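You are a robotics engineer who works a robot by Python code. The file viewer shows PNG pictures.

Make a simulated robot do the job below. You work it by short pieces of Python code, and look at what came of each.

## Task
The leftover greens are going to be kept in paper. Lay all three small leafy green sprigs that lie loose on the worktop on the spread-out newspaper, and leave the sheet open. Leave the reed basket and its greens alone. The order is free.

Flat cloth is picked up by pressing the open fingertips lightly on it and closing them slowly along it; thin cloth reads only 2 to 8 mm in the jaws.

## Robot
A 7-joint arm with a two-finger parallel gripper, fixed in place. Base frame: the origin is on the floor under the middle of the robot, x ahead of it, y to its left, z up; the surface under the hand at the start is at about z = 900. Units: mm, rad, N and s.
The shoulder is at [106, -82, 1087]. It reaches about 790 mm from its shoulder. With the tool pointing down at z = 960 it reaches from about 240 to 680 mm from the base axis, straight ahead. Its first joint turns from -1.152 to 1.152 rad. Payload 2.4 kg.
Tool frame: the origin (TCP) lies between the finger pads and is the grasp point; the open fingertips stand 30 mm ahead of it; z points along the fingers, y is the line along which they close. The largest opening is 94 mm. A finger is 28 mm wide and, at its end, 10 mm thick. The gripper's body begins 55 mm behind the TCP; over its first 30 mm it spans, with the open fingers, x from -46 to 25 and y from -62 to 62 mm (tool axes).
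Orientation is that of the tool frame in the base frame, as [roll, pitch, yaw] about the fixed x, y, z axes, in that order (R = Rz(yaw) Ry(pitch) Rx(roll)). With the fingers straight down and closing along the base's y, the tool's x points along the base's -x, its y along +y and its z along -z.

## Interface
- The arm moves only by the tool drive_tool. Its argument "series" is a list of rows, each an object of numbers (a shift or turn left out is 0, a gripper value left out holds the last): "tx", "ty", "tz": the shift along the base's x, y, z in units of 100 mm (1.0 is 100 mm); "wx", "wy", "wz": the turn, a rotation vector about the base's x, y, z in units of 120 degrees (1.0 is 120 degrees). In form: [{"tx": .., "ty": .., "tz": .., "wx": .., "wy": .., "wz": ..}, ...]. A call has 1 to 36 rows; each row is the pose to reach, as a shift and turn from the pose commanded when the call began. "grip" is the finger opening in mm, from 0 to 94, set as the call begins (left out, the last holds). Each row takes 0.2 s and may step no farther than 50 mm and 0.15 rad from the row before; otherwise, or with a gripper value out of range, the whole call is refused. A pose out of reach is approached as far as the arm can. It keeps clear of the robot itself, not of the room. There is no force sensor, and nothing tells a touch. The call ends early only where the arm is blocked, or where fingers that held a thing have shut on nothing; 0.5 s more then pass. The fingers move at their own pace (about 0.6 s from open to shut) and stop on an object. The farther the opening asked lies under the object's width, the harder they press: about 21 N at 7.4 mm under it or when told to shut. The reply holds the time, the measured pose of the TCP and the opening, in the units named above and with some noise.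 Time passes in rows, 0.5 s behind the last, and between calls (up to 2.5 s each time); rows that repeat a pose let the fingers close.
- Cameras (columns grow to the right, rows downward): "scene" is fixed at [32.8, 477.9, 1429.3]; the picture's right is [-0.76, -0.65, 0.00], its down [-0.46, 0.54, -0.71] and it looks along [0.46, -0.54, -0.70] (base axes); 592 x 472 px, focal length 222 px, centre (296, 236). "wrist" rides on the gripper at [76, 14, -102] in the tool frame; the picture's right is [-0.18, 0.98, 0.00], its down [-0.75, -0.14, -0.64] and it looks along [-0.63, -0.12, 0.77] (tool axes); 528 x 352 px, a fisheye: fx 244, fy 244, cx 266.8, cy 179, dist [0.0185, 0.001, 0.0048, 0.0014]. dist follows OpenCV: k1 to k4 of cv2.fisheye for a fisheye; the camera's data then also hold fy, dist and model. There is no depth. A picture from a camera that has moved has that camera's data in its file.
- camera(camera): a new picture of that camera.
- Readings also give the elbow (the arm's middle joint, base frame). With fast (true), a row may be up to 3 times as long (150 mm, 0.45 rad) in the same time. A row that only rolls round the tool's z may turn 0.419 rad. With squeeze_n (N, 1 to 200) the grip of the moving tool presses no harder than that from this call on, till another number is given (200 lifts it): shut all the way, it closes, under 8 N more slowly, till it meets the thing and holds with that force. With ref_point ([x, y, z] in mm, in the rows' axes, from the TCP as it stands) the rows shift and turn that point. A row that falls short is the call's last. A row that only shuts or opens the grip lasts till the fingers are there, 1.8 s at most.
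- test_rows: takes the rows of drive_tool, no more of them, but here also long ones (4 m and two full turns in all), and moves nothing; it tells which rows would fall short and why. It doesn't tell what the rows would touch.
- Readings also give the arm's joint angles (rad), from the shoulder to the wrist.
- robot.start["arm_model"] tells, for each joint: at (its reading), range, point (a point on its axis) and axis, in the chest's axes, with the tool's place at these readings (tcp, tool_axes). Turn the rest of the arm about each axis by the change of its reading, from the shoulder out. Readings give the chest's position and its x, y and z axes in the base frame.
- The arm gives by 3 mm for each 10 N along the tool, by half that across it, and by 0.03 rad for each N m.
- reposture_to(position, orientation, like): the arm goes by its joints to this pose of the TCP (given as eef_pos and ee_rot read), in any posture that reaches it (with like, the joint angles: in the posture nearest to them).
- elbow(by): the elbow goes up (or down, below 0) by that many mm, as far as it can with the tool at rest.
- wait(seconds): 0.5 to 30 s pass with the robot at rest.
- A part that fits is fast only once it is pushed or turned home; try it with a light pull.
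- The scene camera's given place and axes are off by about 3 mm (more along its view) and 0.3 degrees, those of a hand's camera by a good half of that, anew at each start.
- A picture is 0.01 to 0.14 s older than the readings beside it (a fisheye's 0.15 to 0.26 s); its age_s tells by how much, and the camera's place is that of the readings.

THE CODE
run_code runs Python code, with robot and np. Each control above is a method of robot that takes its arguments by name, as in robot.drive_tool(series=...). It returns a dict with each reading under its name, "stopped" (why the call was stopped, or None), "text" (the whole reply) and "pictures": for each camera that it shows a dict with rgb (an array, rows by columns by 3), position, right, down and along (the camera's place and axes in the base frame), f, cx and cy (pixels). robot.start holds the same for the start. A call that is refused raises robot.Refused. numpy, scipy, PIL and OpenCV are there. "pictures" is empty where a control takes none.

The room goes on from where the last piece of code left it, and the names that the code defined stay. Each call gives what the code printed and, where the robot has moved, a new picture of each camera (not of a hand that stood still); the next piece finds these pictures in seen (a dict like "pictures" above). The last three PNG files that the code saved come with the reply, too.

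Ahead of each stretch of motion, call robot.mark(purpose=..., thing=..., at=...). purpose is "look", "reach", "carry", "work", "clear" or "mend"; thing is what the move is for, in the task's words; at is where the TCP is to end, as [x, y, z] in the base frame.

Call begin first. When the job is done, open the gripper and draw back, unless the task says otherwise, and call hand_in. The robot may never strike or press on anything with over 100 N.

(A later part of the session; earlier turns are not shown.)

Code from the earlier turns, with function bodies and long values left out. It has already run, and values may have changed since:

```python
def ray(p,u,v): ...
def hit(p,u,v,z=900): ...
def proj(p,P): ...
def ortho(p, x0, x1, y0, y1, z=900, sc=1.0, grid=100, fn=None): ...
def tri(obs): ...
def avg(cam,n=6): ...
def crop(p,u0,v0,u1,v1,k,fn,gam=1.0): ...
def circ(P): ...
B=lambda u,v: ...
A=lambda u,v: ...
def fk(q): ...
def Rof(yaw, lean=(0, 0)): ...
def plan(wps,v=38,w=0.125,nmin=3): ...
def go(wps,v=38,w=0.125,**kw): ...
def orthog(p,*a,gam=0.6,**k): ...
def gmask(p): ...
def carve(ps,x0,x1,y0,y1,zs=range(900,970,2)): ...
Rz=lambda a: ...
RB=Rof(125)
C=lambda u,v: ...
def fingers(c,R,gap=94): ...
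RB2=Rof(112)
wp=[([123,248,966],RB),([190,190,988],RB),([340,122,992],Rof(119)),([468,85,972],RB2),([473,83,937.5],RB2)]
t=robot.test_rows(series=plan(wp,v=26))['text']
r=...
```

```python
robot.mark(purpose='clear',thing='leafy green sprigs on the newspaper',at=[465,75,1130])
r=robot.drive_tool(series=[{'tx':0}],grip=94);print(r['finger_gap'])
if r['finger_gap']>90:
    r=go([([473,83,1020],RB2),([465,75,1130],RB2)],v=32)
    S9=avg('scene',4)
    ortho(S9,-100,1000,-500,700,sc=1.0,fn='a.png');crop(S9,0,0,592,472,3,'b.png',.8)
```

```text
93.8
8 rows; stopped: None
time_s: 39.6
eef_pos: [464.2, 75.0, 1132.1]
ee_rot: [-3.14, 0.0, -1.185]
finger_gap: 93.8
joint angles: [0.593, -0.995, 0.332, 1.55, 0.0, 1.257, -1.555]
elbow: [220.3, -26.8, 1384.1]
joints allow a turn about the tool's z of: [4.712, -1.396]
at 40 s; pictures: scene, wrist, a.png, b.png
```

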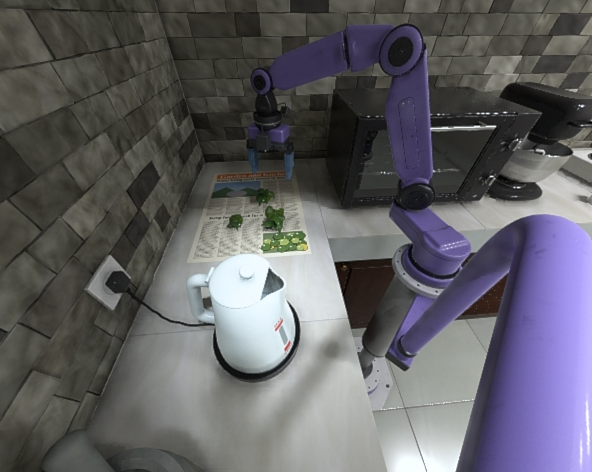

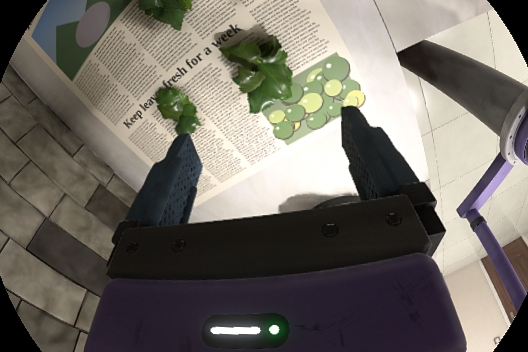

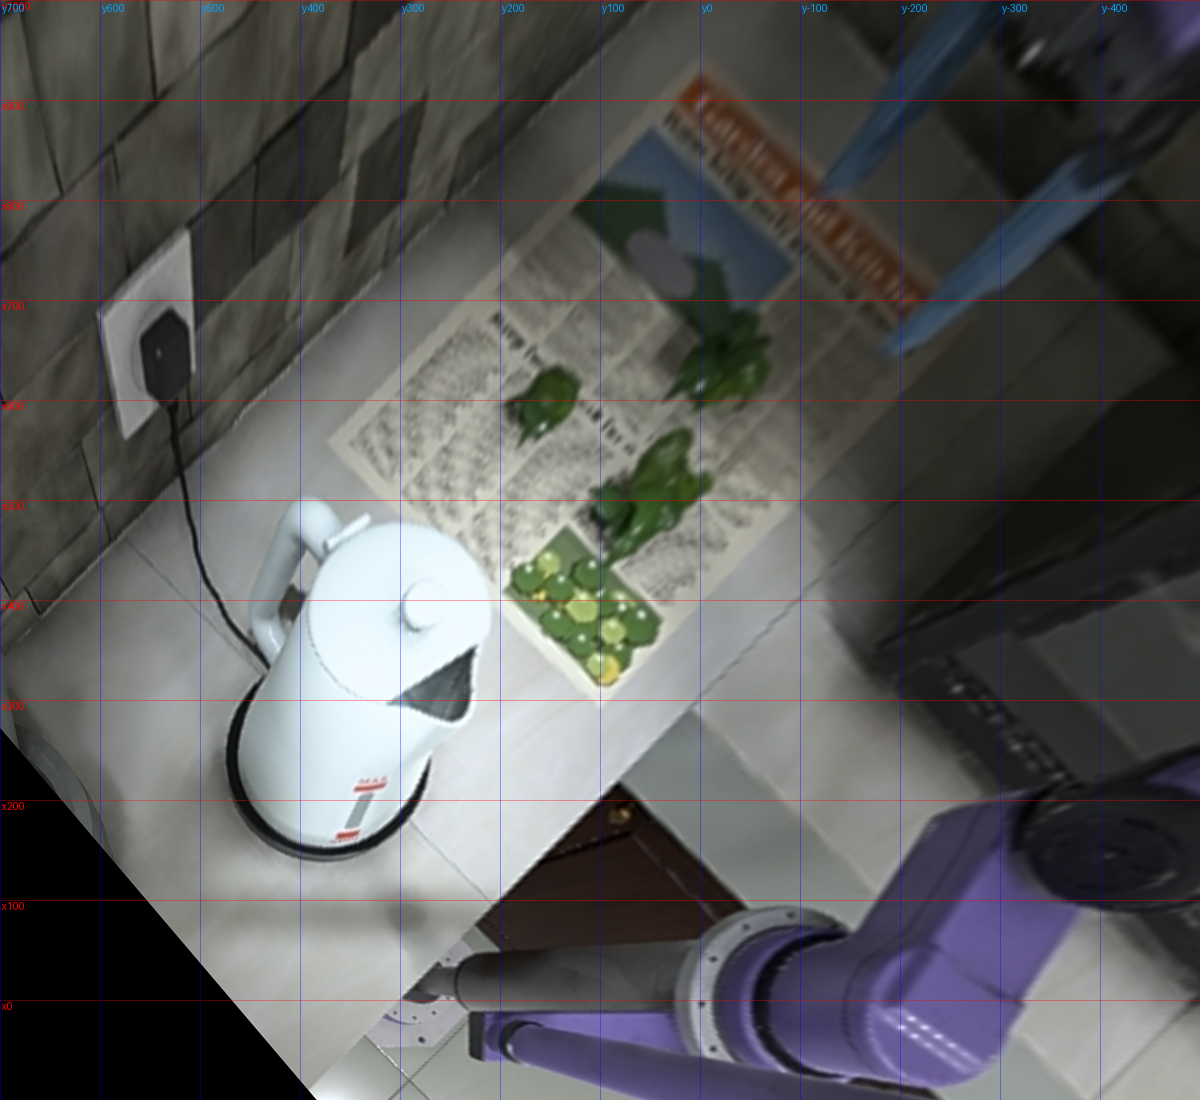

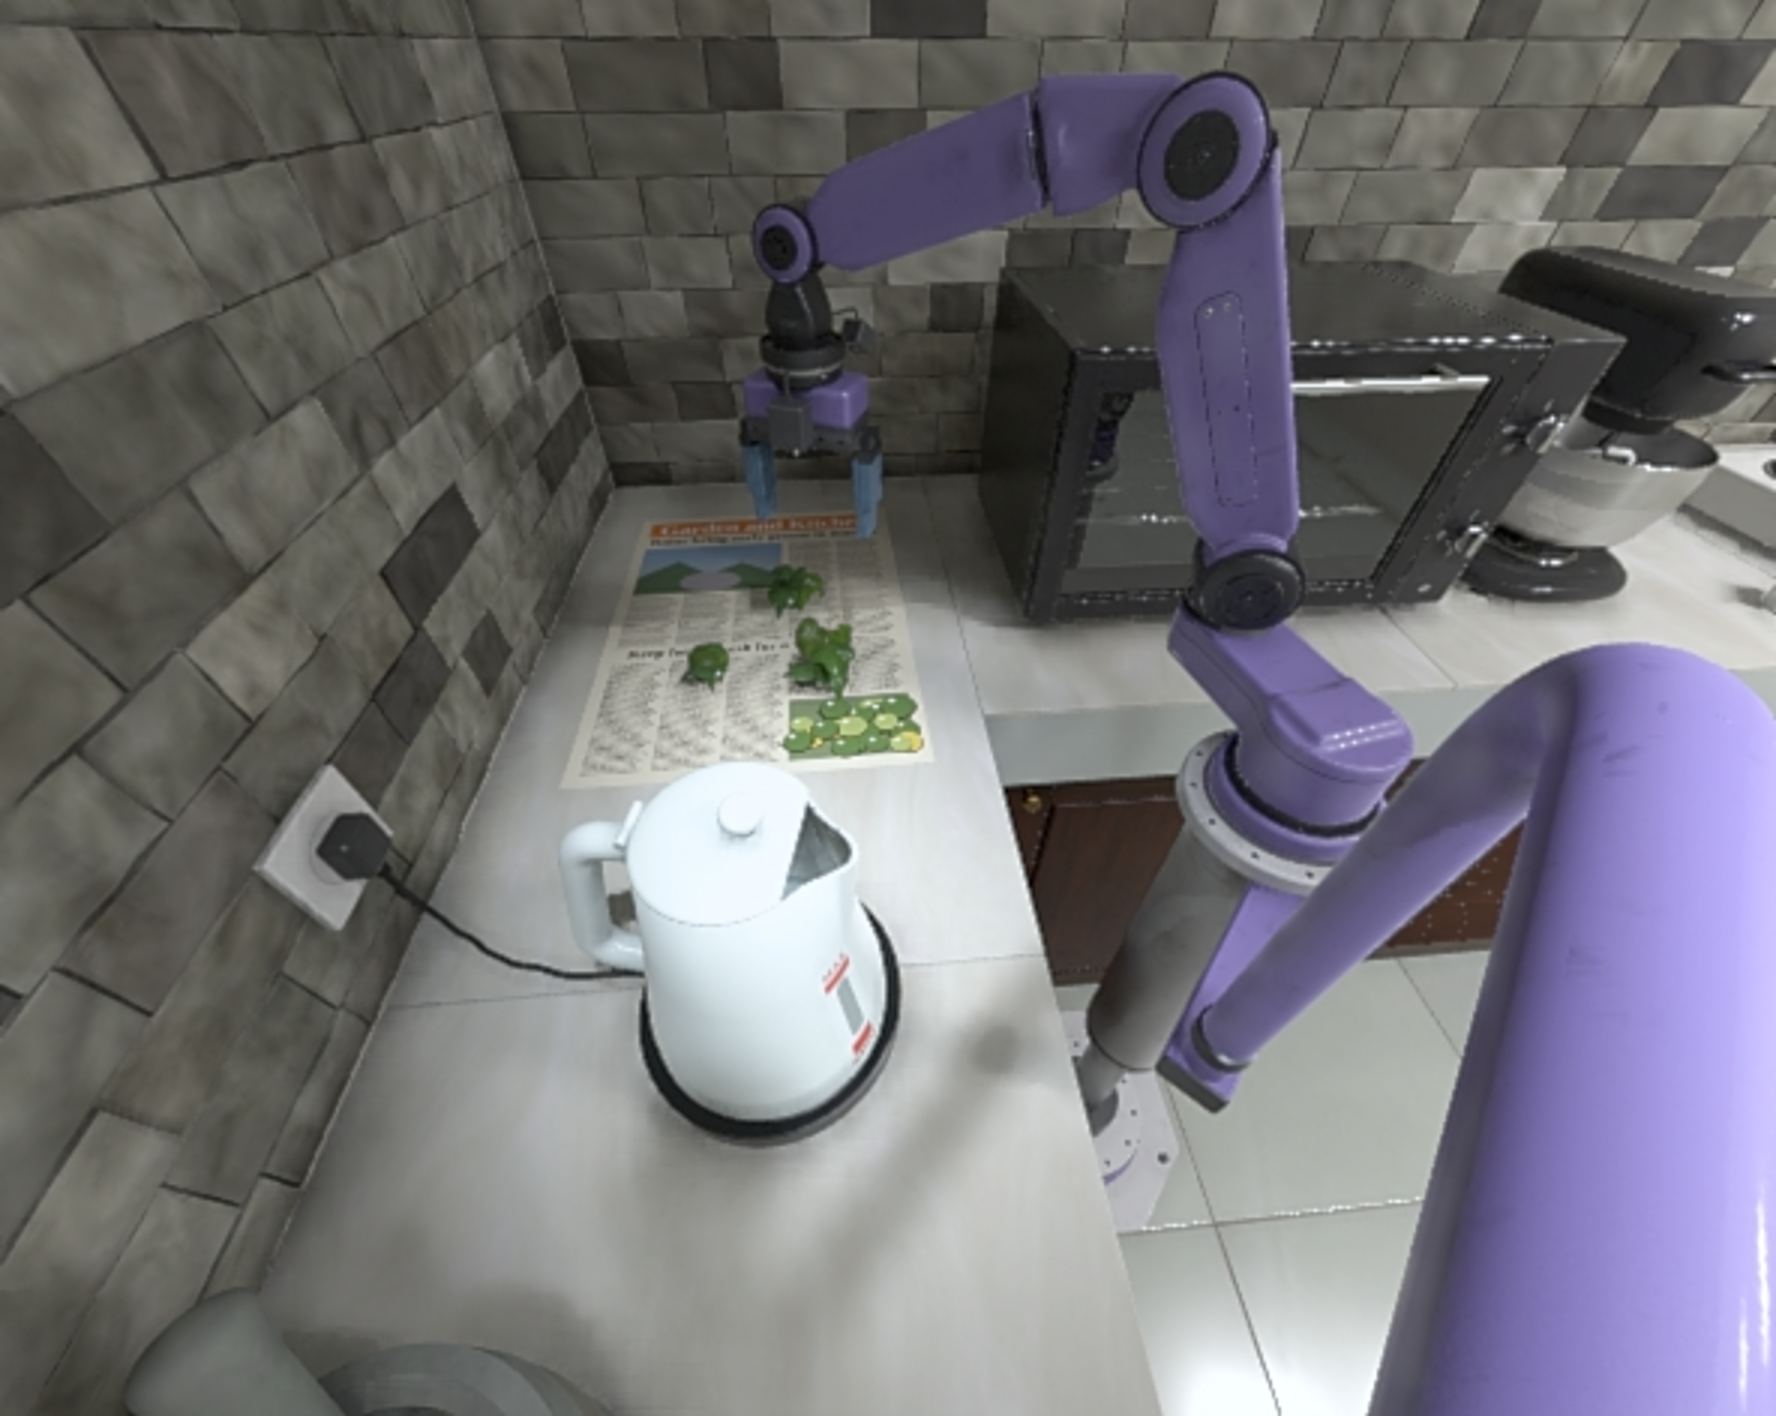

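Request:
hand_in()

```text
Handed in.
```

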